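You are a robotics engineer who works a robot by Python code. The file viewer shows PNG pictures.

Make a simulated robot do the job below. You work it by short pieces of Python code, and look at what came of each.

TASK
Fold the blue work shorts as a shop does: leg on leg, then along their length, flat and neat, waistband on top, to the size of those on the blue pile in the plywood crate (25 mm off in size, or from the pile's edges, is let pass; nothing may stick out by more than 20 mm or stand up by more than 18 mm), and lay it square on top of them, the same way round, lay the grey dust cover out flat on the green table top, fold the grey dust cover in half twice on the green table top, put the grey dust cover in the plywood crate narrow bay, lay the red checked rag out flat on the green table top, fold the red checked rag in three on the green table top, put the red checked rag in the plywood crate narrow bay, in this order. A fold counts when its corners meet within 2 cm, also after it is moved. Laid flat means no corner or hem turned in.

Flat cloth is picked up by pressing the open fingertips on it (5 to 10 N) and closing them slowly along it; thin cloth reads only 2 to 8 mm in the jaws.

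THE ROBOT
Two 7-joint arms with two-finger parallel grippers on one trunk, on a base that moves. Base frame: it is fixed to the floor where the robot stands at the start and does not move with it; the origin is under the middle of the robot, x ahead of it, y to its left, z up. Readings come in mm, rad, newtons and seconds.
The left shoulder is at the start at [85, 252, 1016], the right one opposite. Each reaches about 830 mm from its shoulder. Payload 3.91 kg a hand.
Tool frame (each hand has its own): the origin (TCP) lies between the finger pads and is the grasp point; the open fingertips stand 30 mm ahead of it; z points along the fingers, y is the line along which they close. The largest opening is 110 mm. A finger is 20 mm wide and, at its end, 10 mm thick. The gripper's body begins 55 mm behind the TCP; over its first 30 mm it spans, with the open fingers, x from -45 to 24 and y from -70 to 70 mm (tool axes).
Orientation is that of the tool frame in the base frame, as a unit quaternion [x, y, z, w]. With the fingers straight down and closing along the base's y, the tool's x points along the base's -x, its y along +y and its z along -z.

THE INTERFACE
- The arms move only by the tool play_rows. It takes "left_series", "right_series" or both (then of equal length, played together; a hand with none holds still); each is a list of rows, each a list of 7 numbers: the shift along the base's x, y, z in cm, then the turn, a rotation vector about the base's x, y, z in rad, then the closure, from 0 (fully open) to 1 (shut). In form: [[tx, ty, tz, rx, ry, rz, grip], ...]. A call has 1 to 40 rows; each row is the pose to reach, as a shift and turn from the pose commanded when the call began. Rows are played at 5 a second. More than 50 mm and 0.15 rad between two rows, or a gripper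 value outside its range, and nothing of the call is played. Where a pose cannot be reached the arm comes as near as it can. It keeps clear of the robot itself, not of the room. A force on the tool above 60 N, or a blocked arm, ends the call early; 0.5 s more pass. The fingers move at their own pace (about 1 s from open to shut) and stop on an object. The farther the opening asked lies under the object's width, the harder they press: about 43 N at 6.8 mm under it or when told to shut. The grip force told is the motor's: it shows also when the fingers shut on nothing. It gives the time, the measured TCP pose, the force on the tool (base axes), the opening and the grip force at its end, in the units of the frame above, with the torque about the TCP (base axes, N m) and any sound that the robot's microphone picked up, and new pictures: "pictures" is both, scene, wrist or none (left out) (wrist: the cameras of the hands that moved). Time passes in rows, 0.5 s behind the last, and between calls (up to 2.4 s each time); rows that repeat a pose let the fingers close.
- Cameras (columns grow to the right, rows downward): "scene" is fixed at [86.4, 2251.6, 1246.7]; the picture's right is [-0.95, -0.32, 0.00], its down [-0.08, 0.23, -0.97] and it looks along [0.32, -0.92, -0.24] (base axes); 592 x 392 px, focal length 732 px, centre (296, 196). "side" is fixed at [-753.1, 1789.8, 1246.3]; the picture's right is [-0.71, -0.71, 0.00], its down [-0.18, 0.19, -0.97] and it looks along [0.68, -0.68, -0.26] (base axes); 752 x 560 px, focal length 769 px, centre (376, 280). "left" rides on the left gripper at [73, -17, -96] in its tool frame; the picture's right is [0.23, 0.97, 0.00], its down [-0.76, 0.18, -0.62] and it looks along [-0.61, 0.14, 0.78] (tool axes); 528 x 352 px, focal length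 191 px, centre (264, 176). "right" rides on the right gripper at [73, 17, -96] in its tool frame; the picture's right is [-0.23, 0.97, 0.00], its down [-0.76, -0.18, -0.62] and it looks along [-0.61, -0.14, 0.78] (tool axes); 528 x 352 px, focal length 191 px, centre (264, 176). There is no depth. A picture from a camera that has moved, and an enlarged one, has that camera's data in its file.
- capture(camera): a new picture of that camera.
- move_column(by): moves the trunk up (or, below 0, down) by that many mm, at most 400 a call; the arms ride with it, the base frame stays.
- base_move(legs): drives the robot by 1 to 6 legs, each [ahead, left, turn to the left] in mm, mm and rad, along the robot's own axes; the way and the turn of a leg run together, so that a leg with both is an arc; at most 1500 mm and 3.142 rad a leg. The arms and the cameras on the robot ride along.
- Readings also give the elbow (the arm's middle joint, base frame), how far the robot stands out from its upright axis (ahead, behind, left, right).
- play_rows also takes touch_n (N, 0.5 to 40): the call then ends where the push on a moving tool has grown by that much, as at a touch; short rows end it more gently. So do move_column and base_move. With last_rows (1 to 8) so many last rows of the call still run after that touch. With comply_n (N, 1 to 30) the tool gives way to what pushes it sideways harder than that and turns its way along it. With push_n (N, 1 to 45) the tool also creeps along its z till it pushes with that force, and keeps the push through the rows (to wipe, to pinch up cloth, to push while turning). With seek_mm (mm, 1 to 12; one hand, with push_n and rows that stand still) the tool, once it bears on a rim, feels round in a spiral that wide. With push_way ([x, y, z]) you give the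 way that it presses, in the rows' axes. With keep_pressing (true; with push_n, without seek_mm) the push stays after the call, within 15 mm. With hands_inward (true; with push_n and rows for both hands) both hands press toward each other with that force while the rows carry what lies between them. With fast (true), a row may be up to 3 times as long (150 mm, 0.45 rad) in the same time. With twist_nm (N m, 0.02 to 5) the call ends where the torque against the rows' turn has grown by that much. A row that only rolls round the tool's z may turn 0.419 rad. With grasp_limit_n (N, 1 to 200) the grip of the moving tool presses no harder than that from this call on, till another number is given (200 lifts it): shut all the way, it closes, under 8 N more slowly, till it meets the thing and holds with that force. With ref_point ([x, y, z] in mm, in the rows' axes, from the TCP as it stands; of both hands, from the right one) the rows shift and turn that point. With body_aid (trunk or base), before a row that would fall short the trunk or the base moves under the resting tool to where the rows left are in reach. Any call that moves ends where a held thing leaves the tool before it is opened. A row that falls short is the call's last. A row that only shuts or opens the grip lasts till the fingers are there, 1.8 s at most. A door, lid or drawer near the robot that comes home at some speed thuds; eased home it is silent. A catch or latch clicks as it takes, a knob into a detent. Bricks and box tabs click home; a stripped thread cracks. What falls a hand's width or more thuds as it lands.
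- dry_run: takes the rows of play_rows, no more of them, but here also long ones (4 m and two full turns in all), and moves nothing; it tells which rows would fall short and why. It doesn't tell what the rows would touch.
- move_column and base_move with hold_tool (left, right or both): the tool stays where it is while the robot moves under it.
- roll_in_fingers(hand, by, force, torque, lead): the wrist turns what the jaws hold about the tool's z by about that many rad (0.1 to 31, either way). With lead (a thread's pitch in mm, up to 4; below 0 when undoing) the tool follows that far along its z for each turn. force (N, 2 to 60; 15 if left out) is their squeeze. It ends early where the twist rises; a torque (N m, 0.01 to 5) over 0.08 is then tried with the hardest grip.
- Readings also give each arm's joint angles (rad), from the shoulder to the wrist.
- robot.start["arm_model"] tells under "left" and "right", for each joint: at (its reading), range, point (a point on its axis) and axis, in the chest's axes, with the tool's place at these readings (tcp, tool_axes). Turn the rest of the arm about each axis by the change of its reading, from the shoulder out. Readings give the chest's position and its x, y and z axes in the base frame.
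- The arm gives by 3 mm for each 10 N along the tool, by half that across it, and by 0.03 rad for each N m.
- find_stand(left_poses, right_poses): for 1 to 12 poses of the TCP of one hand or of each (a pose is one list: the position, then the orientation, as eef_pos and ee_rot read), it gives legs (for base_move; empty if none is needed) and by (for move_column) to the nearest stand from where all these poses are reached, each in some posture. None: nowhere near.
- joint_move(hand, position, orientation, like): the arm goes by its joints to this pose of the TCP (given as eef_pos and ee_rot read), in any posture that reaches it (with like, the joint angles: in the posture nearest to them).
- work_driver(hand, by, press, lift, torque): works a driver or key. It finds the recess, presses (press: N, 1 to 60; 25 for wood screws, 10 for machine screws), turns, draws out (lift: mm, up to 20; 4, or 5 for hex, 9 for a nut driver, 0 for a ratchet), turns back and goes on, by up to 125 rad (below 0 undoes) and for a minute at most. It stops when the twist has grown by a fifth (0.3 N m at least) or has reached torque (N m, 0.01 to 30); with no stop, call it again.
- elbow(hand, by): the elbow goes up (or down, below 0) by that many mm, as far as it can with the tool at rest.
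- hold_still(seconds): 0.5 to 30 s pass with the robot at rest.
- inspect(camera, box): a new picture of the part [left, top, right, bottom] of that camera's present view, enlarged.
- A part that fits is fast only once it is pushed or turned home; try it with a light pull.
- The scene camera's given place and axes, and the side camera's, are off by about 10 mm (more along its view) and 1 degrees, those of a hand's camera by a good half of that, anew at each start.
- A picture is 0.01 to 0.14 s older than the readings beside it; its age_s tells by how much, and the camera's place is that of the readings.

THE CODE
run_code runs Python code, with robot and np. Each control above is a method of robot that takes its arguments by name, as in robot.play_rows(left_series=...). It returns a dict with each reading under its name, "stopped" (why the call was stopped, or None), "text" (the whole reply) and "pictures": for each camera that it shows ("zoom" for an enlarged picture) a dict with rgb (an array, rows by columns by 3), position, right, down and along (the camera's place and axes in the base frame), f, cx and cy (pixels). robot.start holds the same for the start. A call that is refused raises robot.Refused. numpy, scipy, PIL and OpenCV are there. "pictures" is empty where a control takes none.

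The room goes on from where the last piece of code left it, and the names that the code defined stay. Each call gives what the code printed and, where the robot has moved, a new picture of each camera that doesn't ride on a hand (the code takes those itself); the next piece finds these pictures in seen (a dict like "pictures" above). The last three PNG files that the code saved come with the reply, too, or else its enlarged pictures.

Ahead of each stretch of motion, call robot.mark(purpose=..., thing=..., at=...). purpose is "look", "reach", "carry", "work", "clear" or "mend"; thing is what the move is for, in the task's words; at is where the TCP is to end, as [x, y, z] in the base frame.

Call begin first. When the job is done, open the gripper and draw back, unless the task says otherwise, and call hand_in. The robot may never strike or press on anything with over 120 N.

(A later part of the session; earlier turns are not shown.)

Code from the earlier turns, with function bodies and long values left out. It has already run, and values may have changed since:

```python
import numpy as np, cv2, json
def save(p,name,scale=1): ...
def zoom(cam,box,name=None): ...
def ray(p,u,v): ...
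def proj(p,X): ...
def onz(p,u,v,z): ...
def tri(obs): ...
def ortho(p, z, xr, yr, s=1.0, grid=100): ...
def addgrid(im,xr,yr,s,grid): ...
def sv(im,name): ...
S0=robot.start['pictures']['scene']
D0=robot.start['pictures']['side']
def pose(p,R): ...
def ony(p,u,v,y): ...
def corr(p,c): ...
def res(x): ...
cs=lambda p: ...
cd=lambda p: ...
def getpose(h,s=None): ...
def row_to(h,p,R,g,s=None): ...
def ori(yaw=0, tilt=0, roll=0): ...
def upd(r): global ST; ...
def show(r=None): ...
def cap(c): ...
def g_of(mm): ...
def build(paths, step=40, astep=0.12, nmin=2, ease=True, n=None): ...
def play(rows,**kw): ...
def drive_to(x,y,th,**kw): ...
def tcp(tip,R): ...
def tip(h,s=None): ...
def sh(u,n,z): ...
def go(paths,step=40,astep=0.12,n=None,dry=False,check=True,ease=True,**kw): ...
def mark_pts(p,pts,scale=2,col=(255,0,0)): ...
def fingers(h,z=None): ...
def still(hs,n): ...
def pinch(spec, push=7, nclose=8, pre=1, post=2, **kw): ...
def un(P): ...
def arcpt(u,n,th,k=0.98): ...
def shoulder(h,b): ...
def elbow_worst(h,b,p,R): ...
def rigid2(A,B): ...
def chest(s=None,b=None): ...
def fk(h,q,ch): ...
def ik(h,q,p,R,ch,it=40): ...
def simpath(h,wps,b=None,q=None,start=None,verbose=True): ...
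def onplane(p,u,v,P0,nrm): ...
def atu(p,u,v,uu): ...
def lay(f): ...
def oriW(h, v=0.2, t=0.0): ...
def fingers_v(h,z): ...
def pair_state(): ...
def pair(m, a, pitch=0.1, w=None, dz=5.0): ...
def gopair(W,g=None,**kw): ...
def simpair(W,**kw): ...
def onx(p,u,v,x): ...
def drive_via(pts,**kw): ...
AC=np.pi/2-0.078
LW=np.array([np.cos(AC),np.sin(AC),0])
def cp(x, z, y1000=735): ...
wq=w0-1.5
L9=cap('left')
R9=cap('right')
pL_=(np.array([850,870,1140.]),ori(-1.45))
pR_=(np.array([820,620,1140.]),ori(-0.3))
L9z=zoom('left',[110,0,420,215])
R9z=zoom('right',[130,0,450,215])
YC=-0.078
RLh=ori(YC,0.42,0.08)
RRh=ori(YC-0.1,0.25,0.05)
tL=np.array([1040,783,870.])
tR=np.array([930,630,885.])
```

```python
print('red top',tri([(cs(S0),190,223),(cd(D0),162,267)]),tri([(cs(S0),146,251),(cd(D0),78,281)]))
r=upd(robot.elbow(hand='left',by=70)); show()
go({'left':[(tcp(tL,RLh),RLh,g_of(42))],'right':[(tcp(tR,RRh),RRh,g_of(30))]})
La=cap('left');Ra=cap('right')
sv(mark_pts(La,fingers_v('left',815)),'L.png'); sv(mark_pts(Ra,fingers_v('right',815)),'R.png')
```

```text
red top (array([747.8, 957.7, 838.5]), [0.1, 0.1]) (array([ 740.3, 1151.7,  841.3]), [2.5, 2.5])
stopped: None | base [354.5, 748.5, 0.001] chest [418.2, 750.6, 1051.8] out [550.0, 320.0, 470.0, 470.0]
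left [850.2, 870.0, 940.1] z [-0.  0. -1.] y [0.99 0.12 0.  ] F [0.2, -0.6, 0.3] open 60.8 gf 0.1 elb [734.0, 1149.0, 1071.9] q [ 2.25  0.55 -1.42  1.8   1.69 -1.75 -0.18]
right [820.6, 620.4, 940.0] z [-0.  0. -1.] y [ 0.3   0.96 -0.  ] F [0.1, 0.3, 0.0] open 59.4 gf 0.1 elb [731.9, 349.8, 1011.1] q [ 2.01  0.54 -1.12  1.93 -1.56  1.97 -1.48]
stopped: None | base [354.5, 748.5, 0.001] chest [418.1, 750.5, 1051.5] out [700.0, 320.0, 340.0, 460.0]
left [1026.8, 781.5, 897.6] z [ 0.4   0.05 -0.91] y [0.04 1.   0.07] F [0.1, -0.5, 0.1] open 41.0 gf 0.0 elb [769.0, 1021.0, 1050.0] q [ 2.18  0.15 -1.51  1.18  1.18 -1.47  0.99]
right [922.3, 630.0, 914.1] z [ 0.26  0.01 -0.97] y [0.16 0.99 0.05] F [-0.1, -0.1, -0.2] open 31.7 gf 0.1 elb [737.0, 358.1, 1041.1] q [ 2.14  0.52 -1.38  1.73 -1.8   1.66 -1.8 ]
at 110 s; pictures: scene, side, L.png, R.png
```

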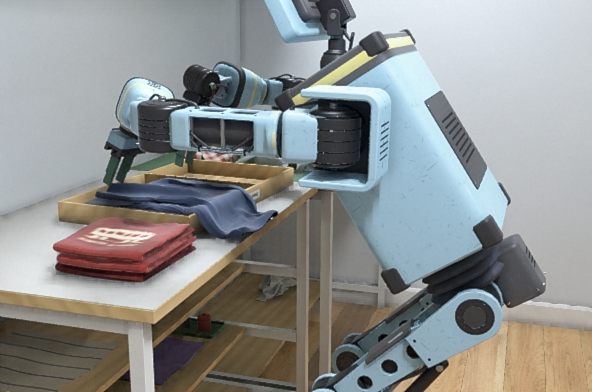

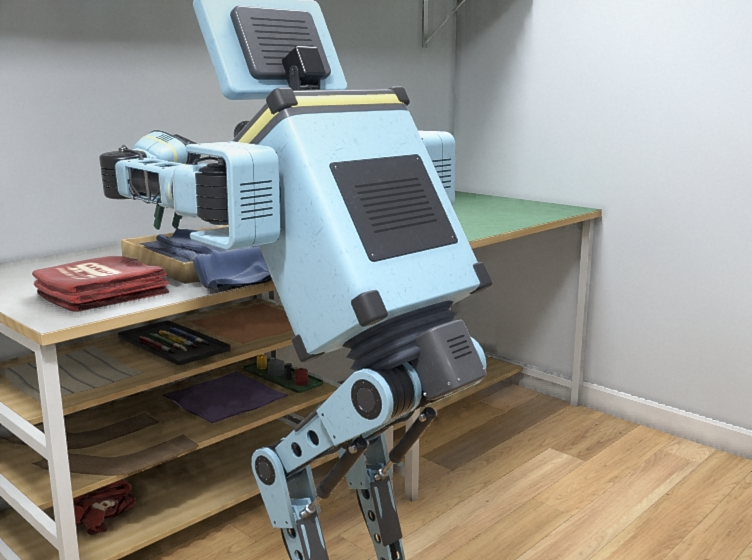

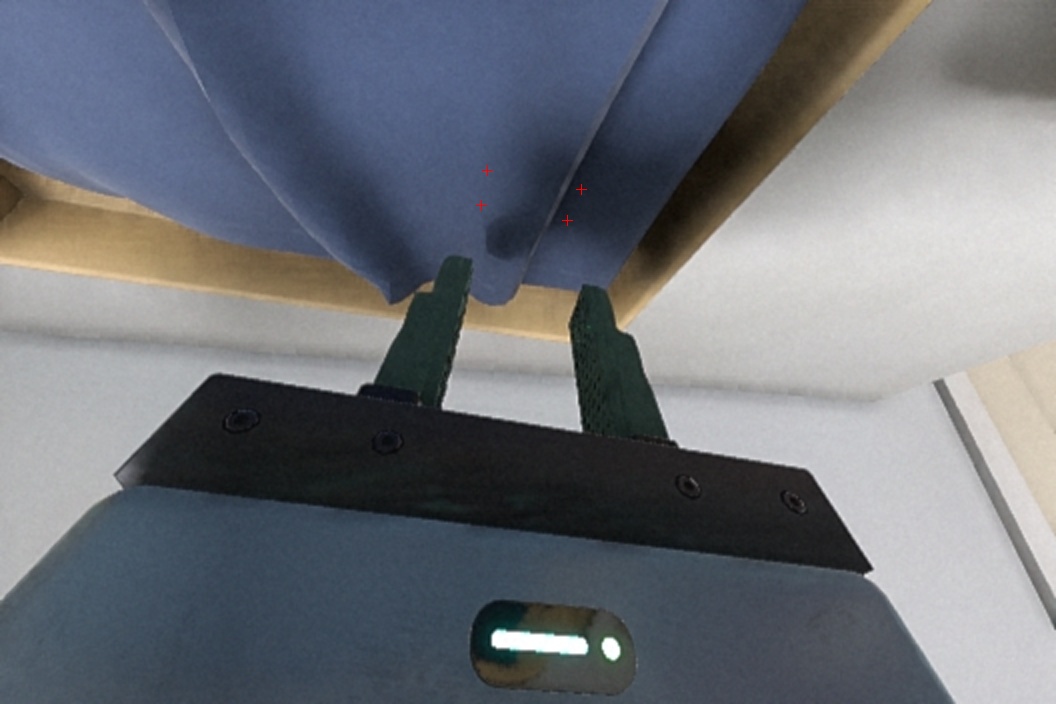

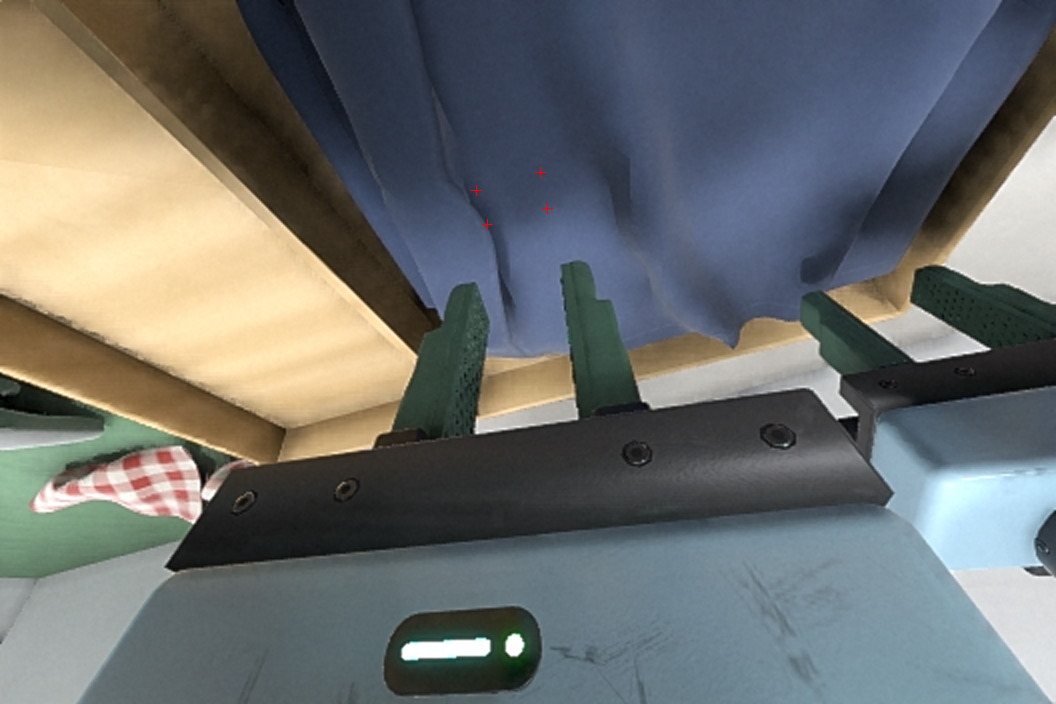

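```python
go({'left':[(tcp([1056,780,828],RLh),RLh,None)],'right':[(None,None,1.0)]},step=15)
r=play(still(['left'],4),push_n=5,push_way=[0,0,-1]); show(); print(tip('left'))
r=pinch({'left':LW*16},push=5,push_way=[0,0,-1],nclose=7,post=3)
La=zoom('left',[150,60,400,230]); save(La,'L.png',2)
c=zoom('scene',[80,160,200,230],'z1.png')
```

```text
stopped: None | base [354.5, 748.5, 0.001] chest [417.4, 750.6, 1049.9] out [710.0, 320.0, 330.0, 460.0]
left [1043.1, 778.3, 858.6] z [ 0.41  0.04 -0.91] y [0.05 1.   0.07] F [-2.2, 2.2, 8.0] open 40.7 gf 0.1 elb [769.0, 1008.8, 1031.0] q [ 2.13  0.11 -1.55  1.09  1.16 -1.38  0.95]
right [922.2, 629.8, 913.9] z [ 0.26  0.01 -0.97] y [0.16 0.99 0.05] F [0.0, 0.0, -0.2] open 0.0 gf 29.9 elb [738.2, 358.0, 1040.0] q [ 2.14  0.52 -1.38  1.73 -1.8   1.66 -1.8 ]
stopped: None | base [354.5, 748.5, 0.001] chest [417.6, 750.5, 1049.9] out [710.0, 320.0, 330.0, 460.0]
left [1043.3, 778.3, 858.9] z [ 0.41  0.04 -0.91] y [0.05 1.   0.07] F [-1.7, 1.4, 5.3] open 40.7 gf 0.0 elb [769.2, 1008.0, 1031.0] q [ 2.13  0.11 -1.55  1.09  1.16 -1.38  0.95]
right [922.4, 629.6, 913.9] z [ 0.26  0.01 -0.97] y [0.16 0.99 0.05] F [-0.1, 0.0, -0.2] open 0.0 gf 29.7 elb [738.2, 358.0, 1040.0] q [ 2.14  0.52 -1.38  1.73 -1.8   1.66 -1.8 ]
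[1055.715  779.639  831.622]
stopped: None | base [354.5, 748.5, 0.001] chest [417.7, 750.2, 1049.9] out [710.0, 320.0, 340.0, 460.0]
left [1045.3, 793.2, 857.2] z [ 0.42  0.04 -0.91] y [0.05 1.   0.06] F [-0.2, -3.0, 4.5] open 2.2 gf 43.3 elb [768.9, 1024.0, 1029.1] q [ 2.13  0.16 -1.55  1.13  1.15 -1.37  0.94]
right [922.4, 629.3, 913.8] z [ 0.26  0.01 -0.97] y [0.16 0.99 0.05] F [-0.2, 0.1, -0.1] open 0.0 gf 29.6 elb [738.2, 358.0, 1040.0] q [ 2.14  0.52 -1.38  1.73 -1.8   1.66 -1.8 ]
at 115 s; pictures: scene, side, L.png, z1.png
```

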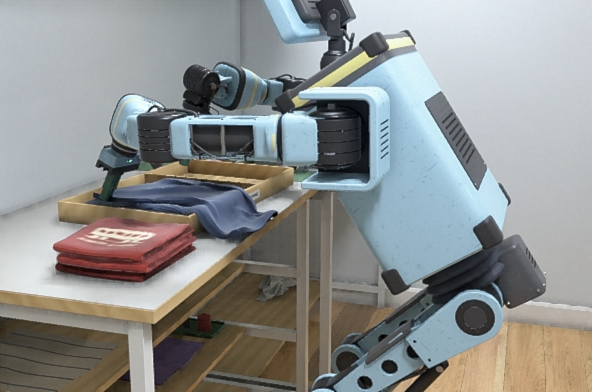

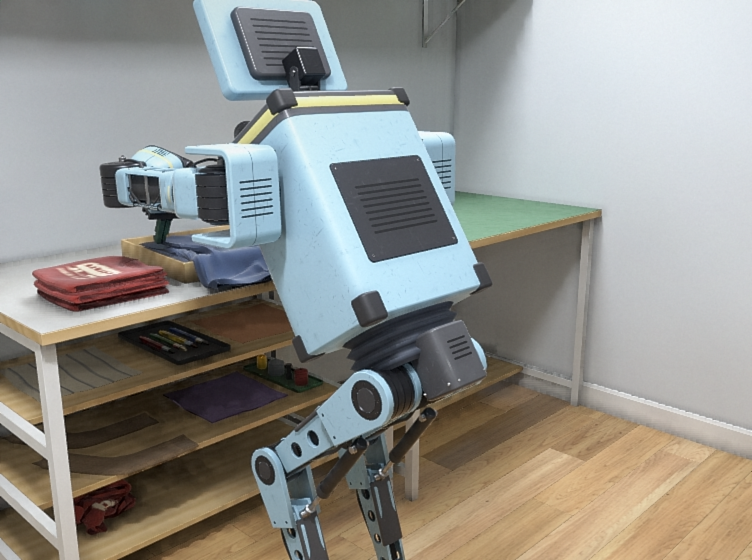

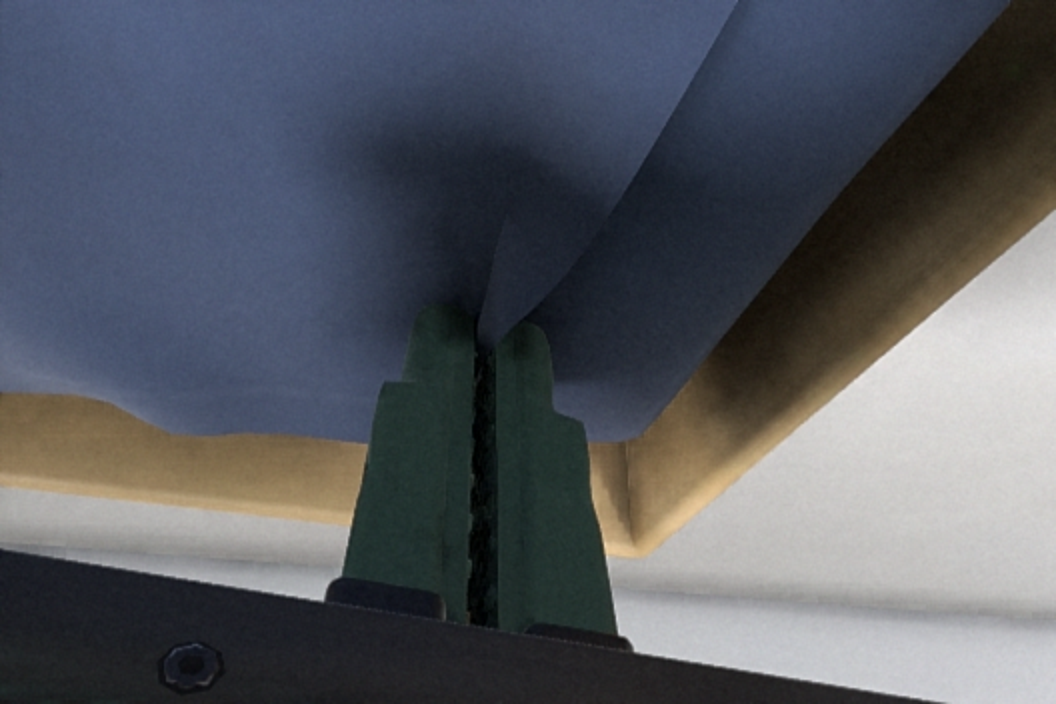

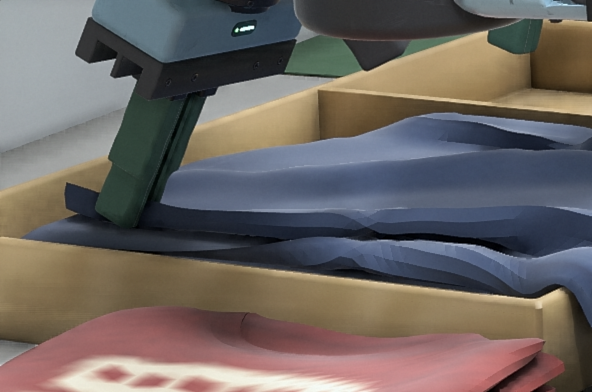

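```python
t0=tip('left'); _,Rl=getpose('left')
go({'left':[(tcp(t0+[0,6,14],Rl),Rl,None),(tcp(t0+[1,31,12],Rl),Rl,None)]},step=8)
La=cap('left');Ra=cap('right'); save(La,'L.png',2); sv(mark_pts(Ra,fingers_v('right',820)),'R.png')
c=zoom('scene',[80,160,240,235],'z1.png')
```

```text
stopped: None | base [354.5, 748.5, 0.001] chest [418.1, 750.6, 1049.9] out [710.0, 320.0, 370.0, 460.0]
left [1046.4, 825.8, 866.3] z [ 0.41  0.04 -0.91] y [0.05 1.   0.07] F [-0.6, -0.6, 0.4] open 2.2 gf 43.2 elb [765.9, 1051.2, 1032.0] q [ 2.13  0.24 -1.52  1.19  1.16 -1.39  0.92]
right [922.8, 629.6, 913.6] z [ 0.26  0.01 -0.97] y [0.16 0.99 0.05] F [-0.1, 0.0, -0.1] open 0.0 gf 30.2 elb [738.2, 358.0, 1040.0] q [ 2.14  0.52 -1.38  1.73 -1.8   1.66 -1.8 ]
at 117 s; pictures: scene, side, L.png, R.png, z1.png
```

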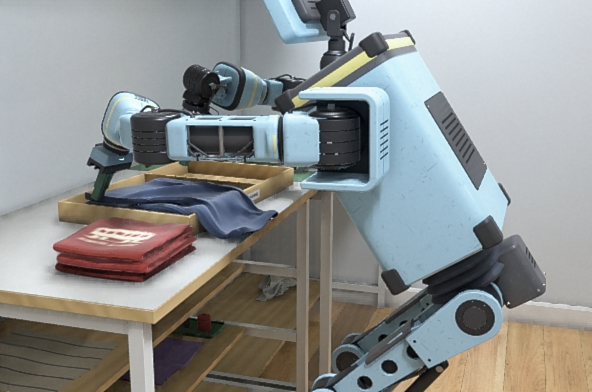

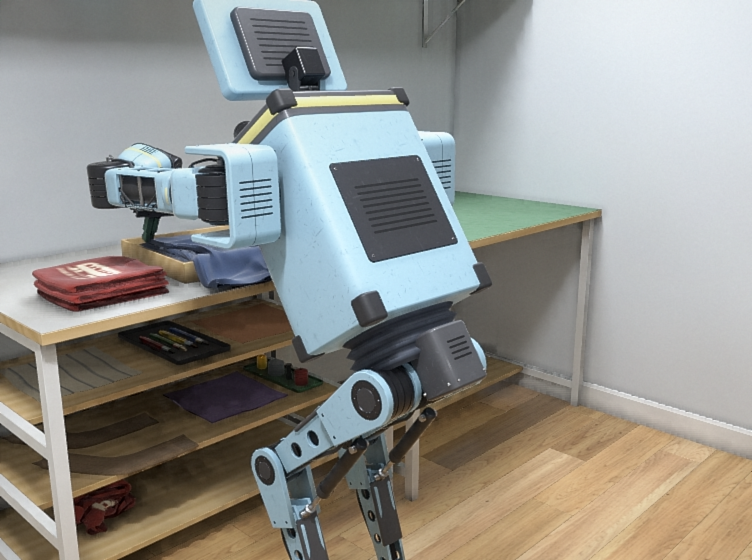

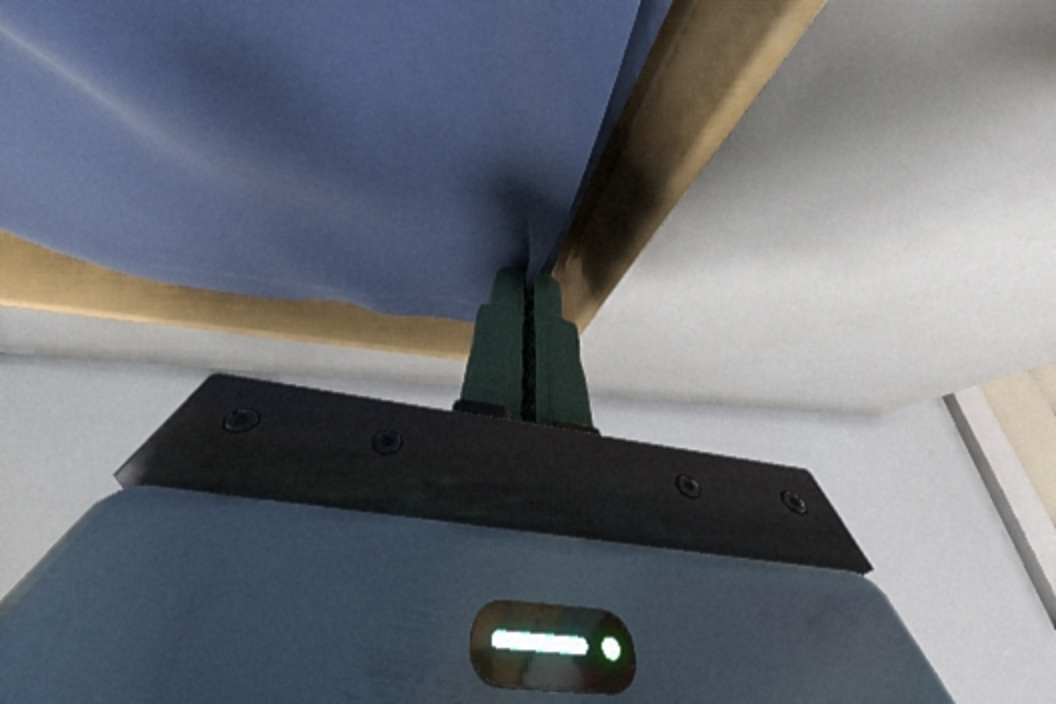

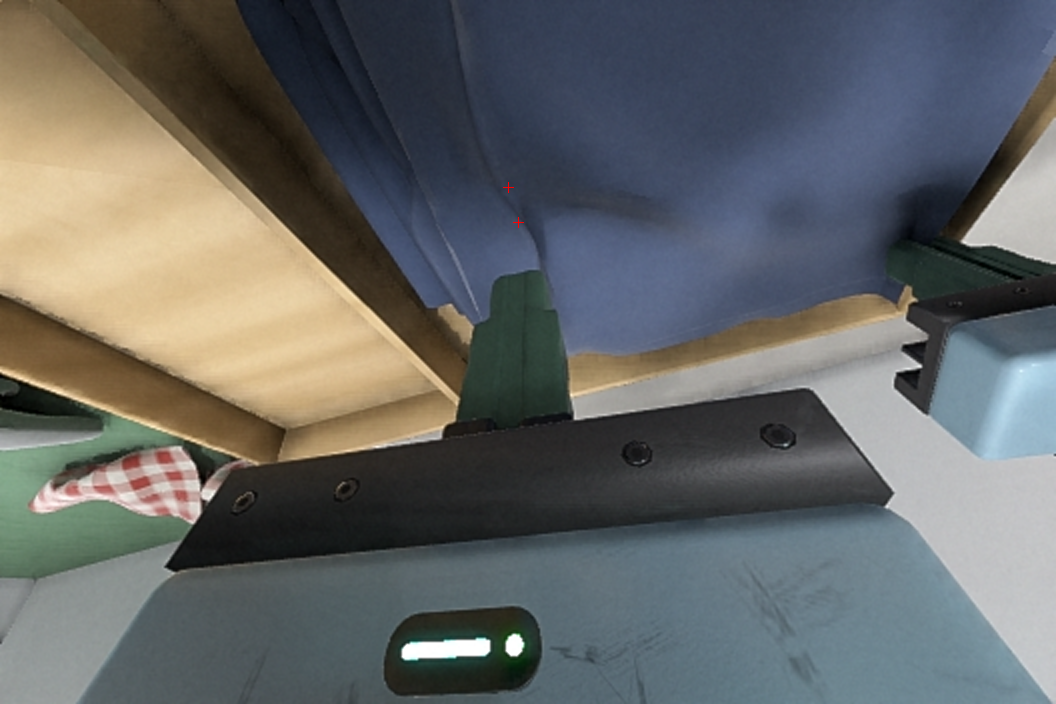

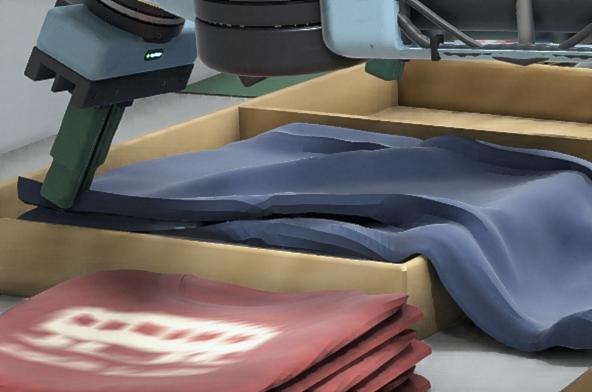

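```python
_,Rr=getpose('right')
go({'right':[(tcp([955,664,836],Rr),Rr,None)]},step=20)
r=play({'right_series':[[0,0,-0.4*i,0,0,0,1.0] for i in range(1,8)]},touch_n=1.2); show(); 
zc=tip('right')[2]; print(tip('right'))
Ra=cap('right'); save(Ra,'R.png',2)
```

```text
stopped: None | base [354.5, 748.5, 0.001] chest [418.1, 750.5, 1049.9] out [710.0, 320.0, 370.0, 430.0]
left [1046.4, 825.6, 866.4] z [ 0.41  0.04 -0.91] y [0.05 1.   0.07] F [-0.3, -0.4, 0.5] open 2.2 gf 42.9 elb [765.9, 1051.2, 1032.0] q [ 2.13  0.24 -1.52  1.19  1.16 -1.39  0.92]
right [946.5, 663.7, 865.8] z [ 0.26  0.01 -0.97] y [0.16 0.99 0.05] F [-0.2, 0.0, -0.2] open 0.0 gf 30.1 elb [751.1, 393.1, 1017.9] q [ 2.08  0.41 -1.43  1.59 -1.88  1.57 -1.81]
stopped: stopped in row 5 (right hand): the force on the tool changed by as much as was asked; the commanded pose now lies on the row's line, as far along as the tool got | base [354.5, 748.5, 0.001] chest [418.1, 750.5, 1049.8] out [710.0, 320.0, 370.0, 430.0]
left [1046.3, 825.6, 866.3] z [ 0.41  0.04 -0.91] y [0.05 1.   0.07] F [-0.6, -0.2, 0.4] open 2.2 gf 43.4 elb [765.9, 1051.2, 1032.0] q [ 2.13  0.24 -1.52  1.19  1.16 -1.39  0.92]
right [946.4, 663.8, 852.9] z [ 0.26  0.01 -0.97] y [0.16 0.99 0.05] F [0.1, 0.1, 0.4] open 0.0 gf 29.8 elb [750.0, 393.0, 1011.1] q [ 2.06  0.41 -1.44  1.59 -1.9   1.56 -1.81]
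[954.117 663.972 823.91 ]
at 120 s; pictures: scene, side, R.png
```

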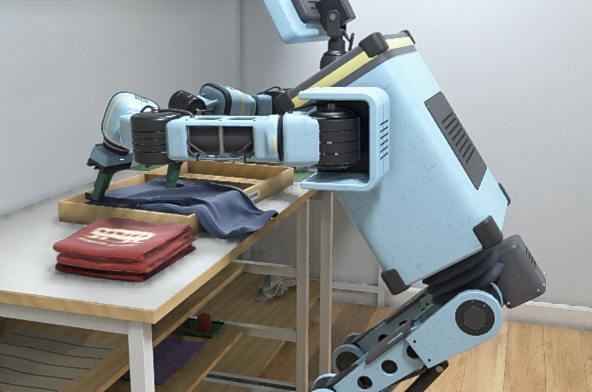

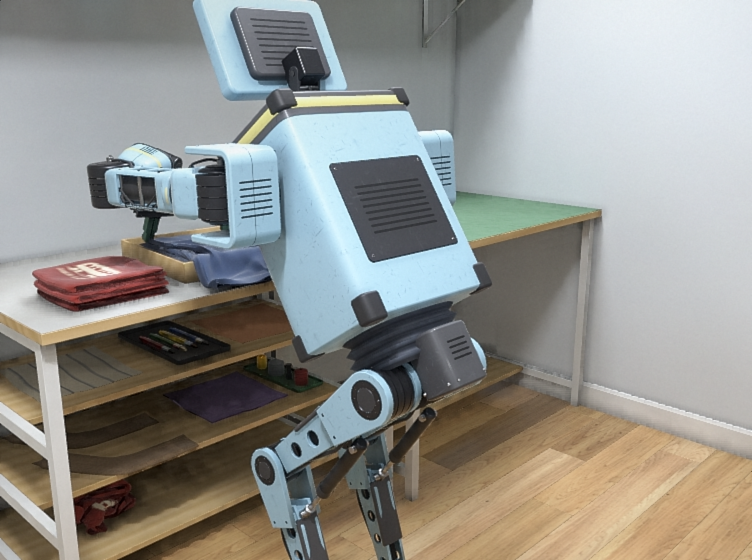

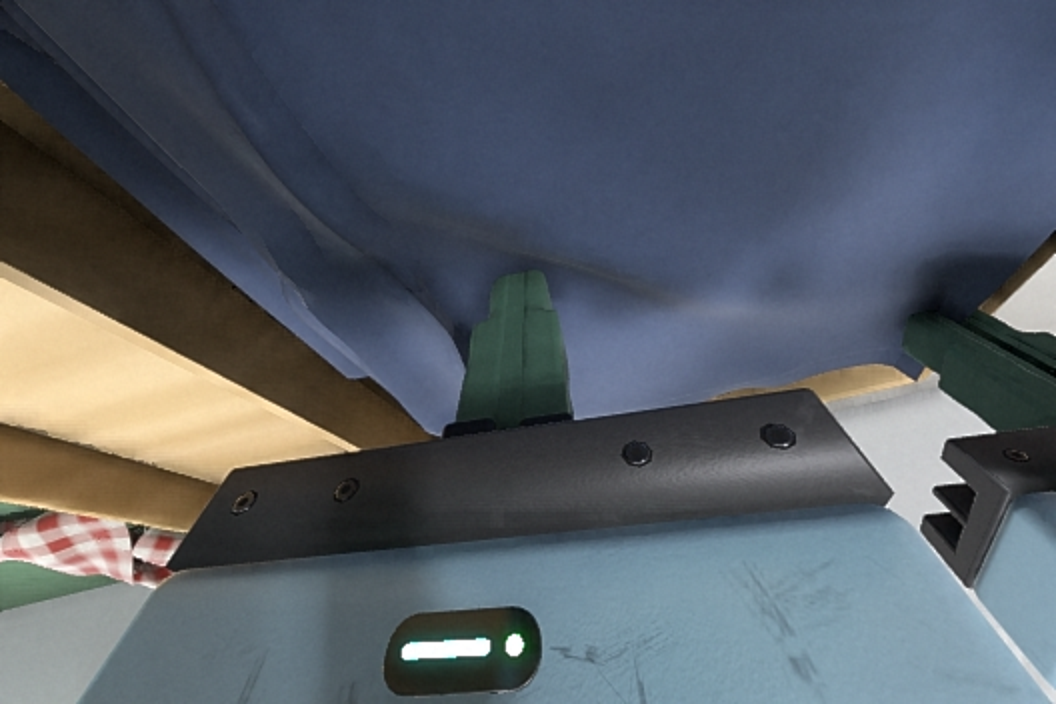

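```python
go({'right':[(tcp([954,645,825.5],Rr),Rr,None),(tcp([952,612,823],Rr),Rr,None),(tcp([950,585,819],Rr),Rr,None),(tcp([948,560,819],Rr),Rr,None)]},step=9,touch_n=8)
Ra=cap('right'); save(Ra,'R.png',2)
c=zoom('scene',[80,160,240,235],'z1.png')
```

```text
stopped: stopped in row 10 (right hand): the force on the tool changed by as much as was asked; the commanded pose now lies on the row's line, as far along as the tool got | base [354.5, 748.5, 0.001] chest [417.7, 750.4, 1049.9] out [710.0, 320.0, 370.0, 480.0]
left [1045.6, 825.2, 866.9] z [ 0.41  0.04 -0.91] y [0.05 1.   0.07] F [-0.7, -1.1, 0.3] open 2.2 gf 42.5 elb [765.9, 1051.2, 1032.0] q [ 2.13  0.24 -1.52  1.19  1.16 -1.39  0.92]
right [943.1, 595.1, 852.6] z [ 0.26  0.01 -0.97] y [0.17 0.98 0.05] F [0.1, -0.8, 4.1] open 0.0 gf 29.4 elb [725.9, 337.0, 1009.0] q [ 2.04  0.59 -1.42  1.69 -1.88  1.54 -1.89]
at 124 s; pictures: scene, side, R.png, z1.png
```

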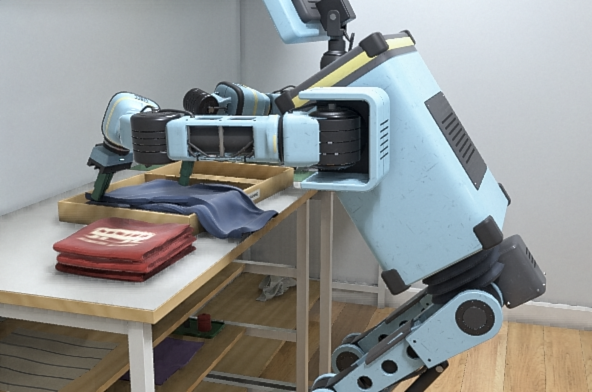

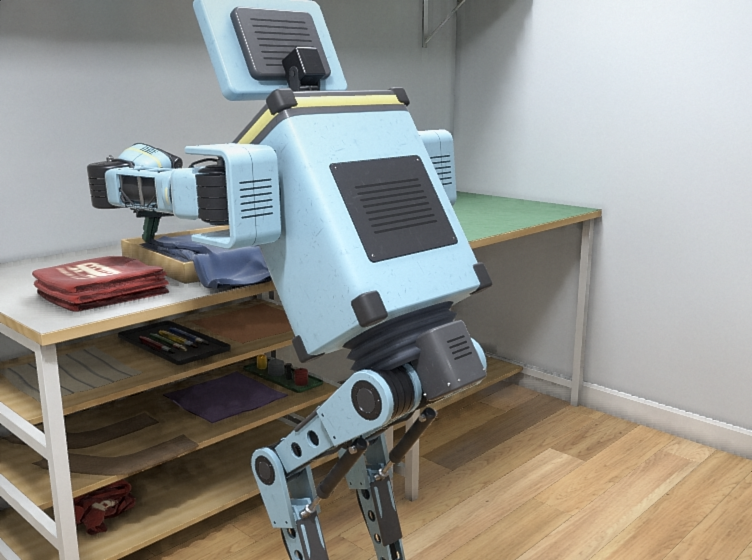

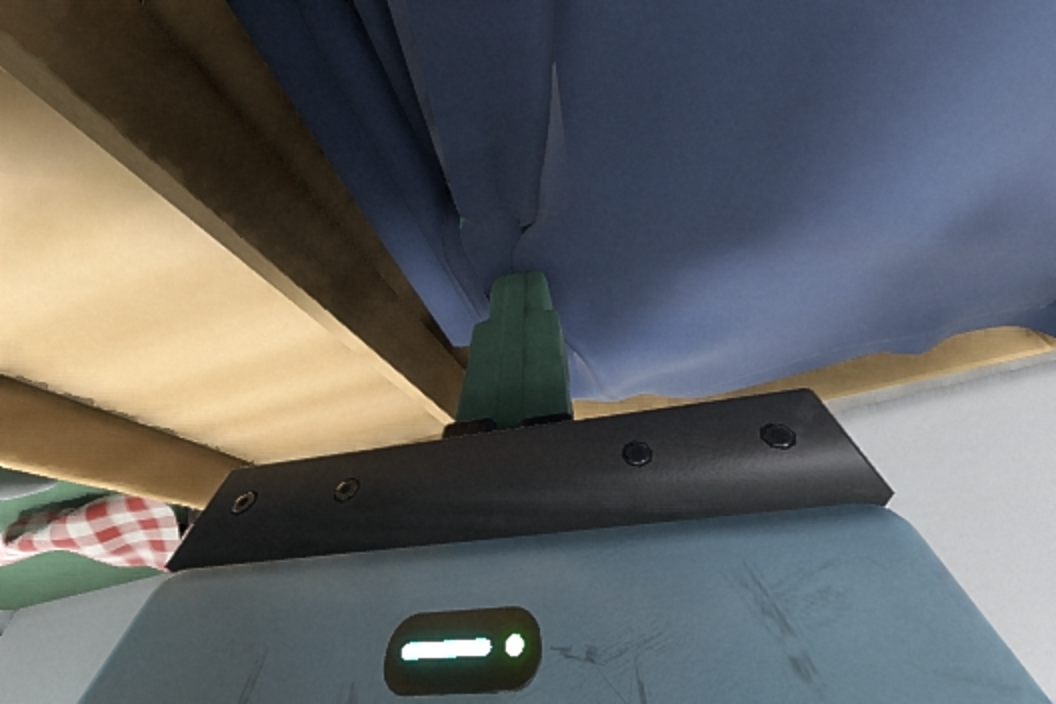

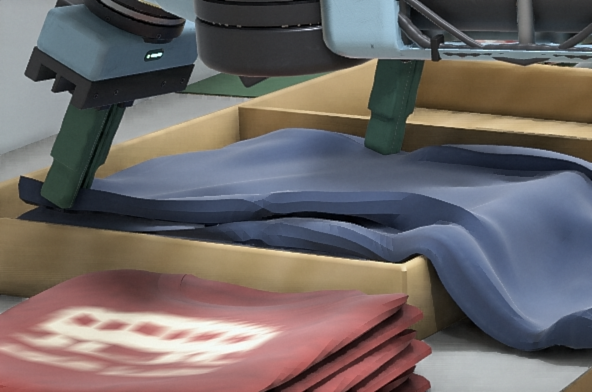

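```python
r=play({'right_series':[[-0.03*i,-0.5*i,0,0,0,0,1.0] for i in range(1,8)]},push_n=2,push_way=[0,0,-1]); show(); print(tip('right'))
Ra=cap('right'); save(Ra,'R.png',2)
c=zoom('scene',[80,160,240,235],'z1.png')
```

```text
stopped: None | base [354.5, 748.5, 0.001] chest [418.1, 750.4, 1049.9] out [710.0, 320.0, 370.0, 510.0]
left [1045.8, 825.4, 866.8] z [ 0.41  0.04 -0.91] y [0.05 1.   0.07] F [-0.4, -0.5, 0.5] open 2.2 gf 43.1 elb [765.9, 1051.2, 1032.0] q [ 2.13  0.24 -1.52  1.19  1.16 -1.39  0.92]
right [941.3, 560.6, 849.5] z [ 0.26  0.01 -0.97] y [0.16 0.99 0.05] F [-0.1, 0.1, -0.3] open 0.0 gf 29.6 elb [710.0, 312.0, 1007.9] q [ 2.03  0.68 -1.42  1.72 -1.88  1.52 -1.94]
[948.96  560.777 820.495]
at 125 s; pictures: scene, side, R.png, z1.png
```

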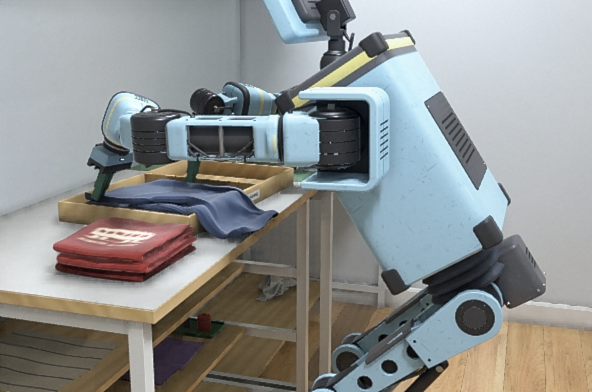

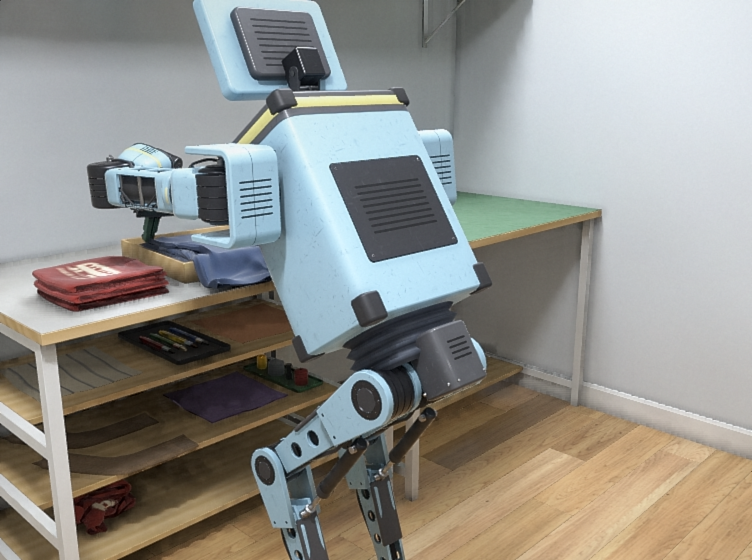

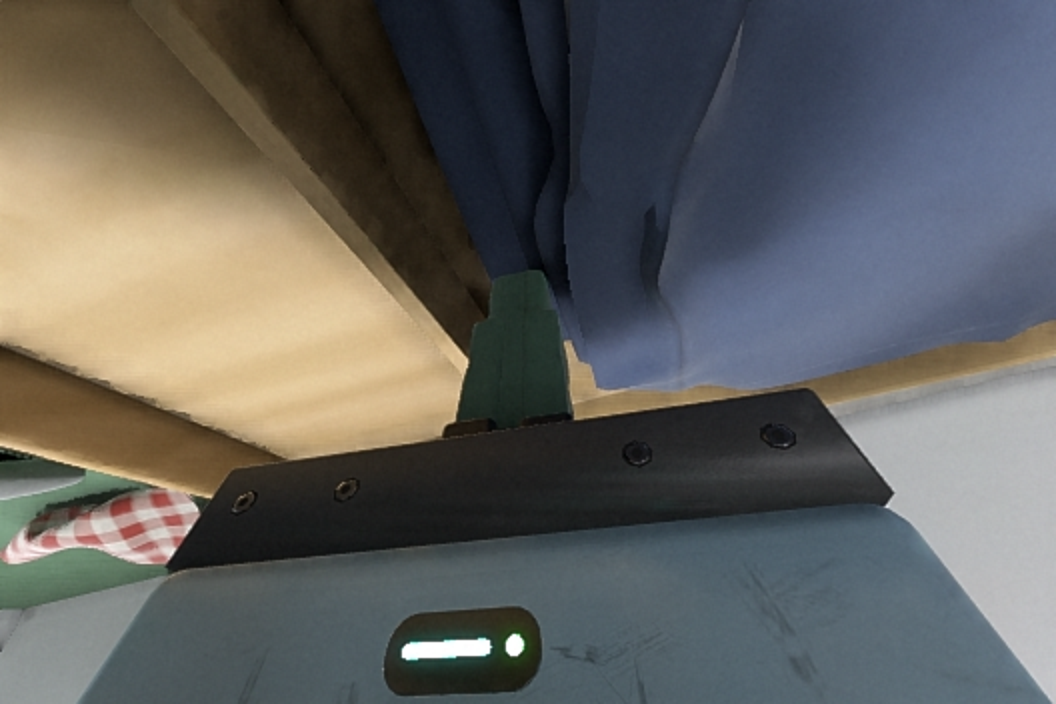

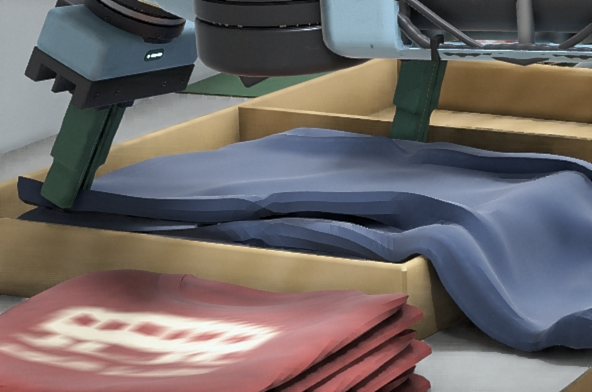

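```python
t0=tip('left'); _,Rl=getpose('left'); tr=tip('right'); print(t0)
print('seam',onz(Ra,660/2,285/2,822),onz(Ra,690/2,140/2,828),onz(Ra,680/2,385/2,818),'edge',onz(Ra,567/2,230/2,818))
go({'left':[(tcp(t0+[1,18,3],Rl),Rl,None)],'right':[(tcp(tr+[0,4,28],Rr),Rr,None)]},step=8)
go({'left':[(tcp(t0+[1,16,6],Rl),Rl,g_of(28)),(tcp(t0+[-20,5,70],Rl),Rl,g_of(40))],'right':[(tcp(tr+[-10,25,36],Rr),Rr,g_of(15)),(tcp([925,610,856],Rr),Rr,g_of(32))]},n=7)
La=cap('left');Ra=cap('right'); save(La,'L.png',2); sv(mark_pts(Ra,fingers_v('right',822)),'R.png')
c=zoom('scene',[80,160,240,235],'z1.png')
```

```text
[1058.214  826.681  839.519]
seam [964.92  608.678 822.   ] [910.288 620.636 828.   ] [1053.585  610.918  818.   ] edge [928.746 583.561 818.   ]
stopped: None | base [354.5, 748.5, 0.001] chest [418.1, 750.5, 1049.9] out [710.0, 320.0, 390.0, 510.0]
left [1046.5, 842.5, 869.2] z [ 0.41  0.04 -0.91] y [0.05 1.   0.07] F [-0.4, -0.8, 0.3] open 2.2 gf 42.5 elb [762.9, 1066.0, 1031.8] q [ 2.13  0.28 -1.52  1.22  1.16 -1.39  0.9 ]
right [940.9, 564.7, 878.3] z [ 0.26  0.01 -0.97] y [0.16 0.99 0.05] F [0.0, -0.1, -0.1] open 0.0 gf 29.7 elb [714.0, 316.0, 1021.0] q [ 2.07  0.67 -1.39  1.72 -1.84  1.57 -1.94]
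stopped: None | base [354.5, 748.5, 0.001] chest [418.4, 750.3, 1050.6] out [700.0, 320.0, 390.0, 480.0]
left [1026.6, 831.5, 936.9] z [ 0.42  0.04 -0.91] y [0.05 1.   0.07] F [0.2, -0.3, 0.3] open 40.0 gf 0.0 elb [762.1, 1066.9, 1067.9] q [ 2.23  0.28 -1.48  1.29  1.23 -1.51  0.94]
right [918.2, 610.4, 884.1] z [ 0.26  0.   -0.97] y [0.16 0.99 0.05] F [0.1, 0.0, 0.1] open 32.0 gf 0.1 elb [728.0, 339.1, 1022.9] q [ 2.08  0.58 -1.39  1.78 -1.84  1.61 -1.81]
at 129 s; pictures: scene, side, L.png, R.png, z1.png
```

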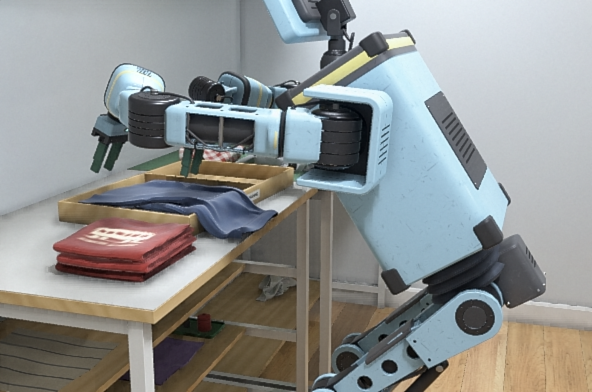

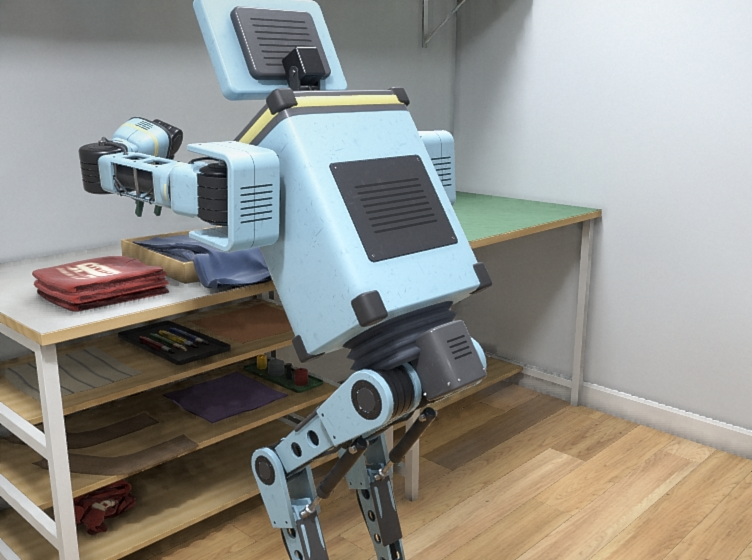

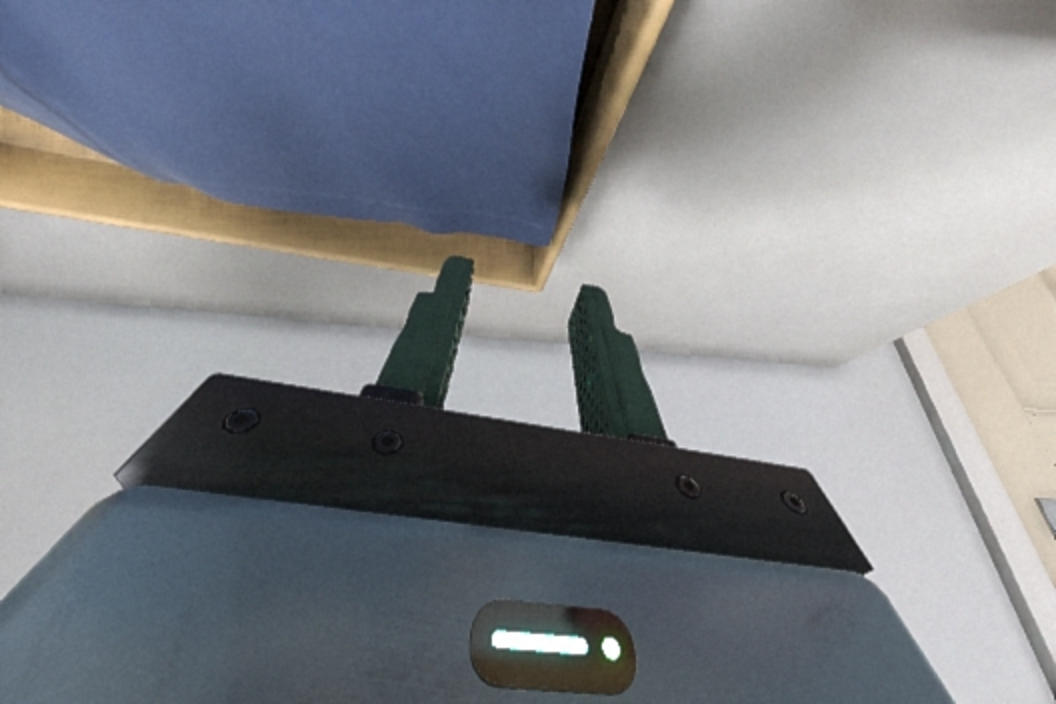

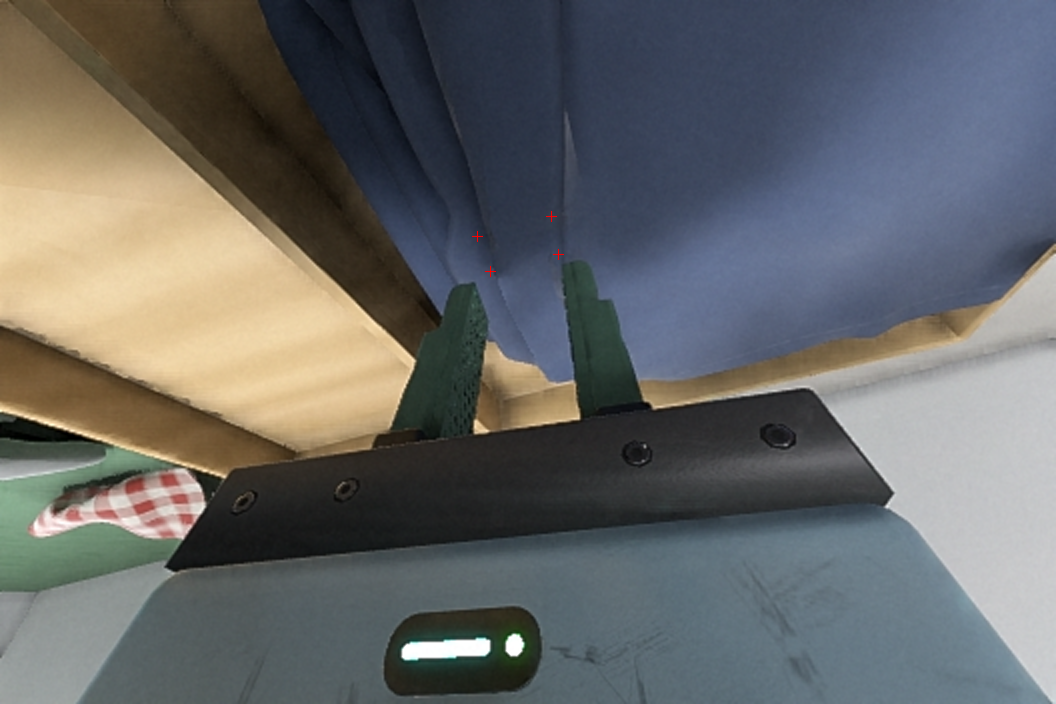

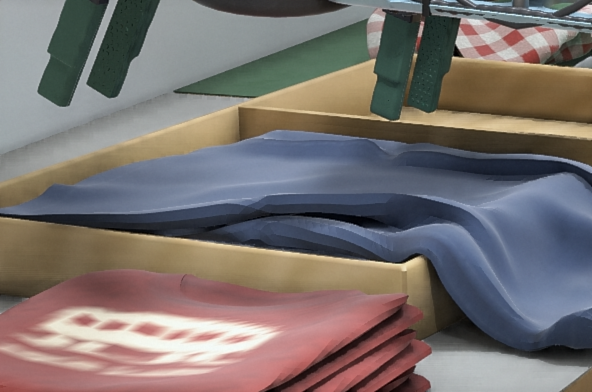

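```python
def enh(im,lo=1,hi=99):
    g=cv2.cvtColor(im,cv2.COLOR_RGB2LAB); cl=cv2.createCLAHE(clipLimit=3.0,tileGridSize=(4,4)); g[...,0]=cl.apply(g[...,0]); return cv2.cvtColor(g,cv2.COLOR_LAB2RGB)
Raz=zoom('right',[130,0,430,200]); sv(cv2.resize(enh(Raz['rgb']),None,fx=2,fy=2,interpolation=cv2.INTER_CUBIC),'R.png')
sv(np.hstack([enh(ortho(La,822,(850,1150),(500,920),1.4,50)),enh(ortho(Ra,818,(850,1150),(500,920),1.4,50))]),'o1.png')
c=zoom('scene',[130,168,230,215]); sv(cv2.resize(enh(c['rgb']),None,fx=1.6,fy=1.6,interpolation=cv2.INTER_CUBIC),'z1.png')
```

```text
at 129 s; pictures: R.png, o1.png, z1.png
```

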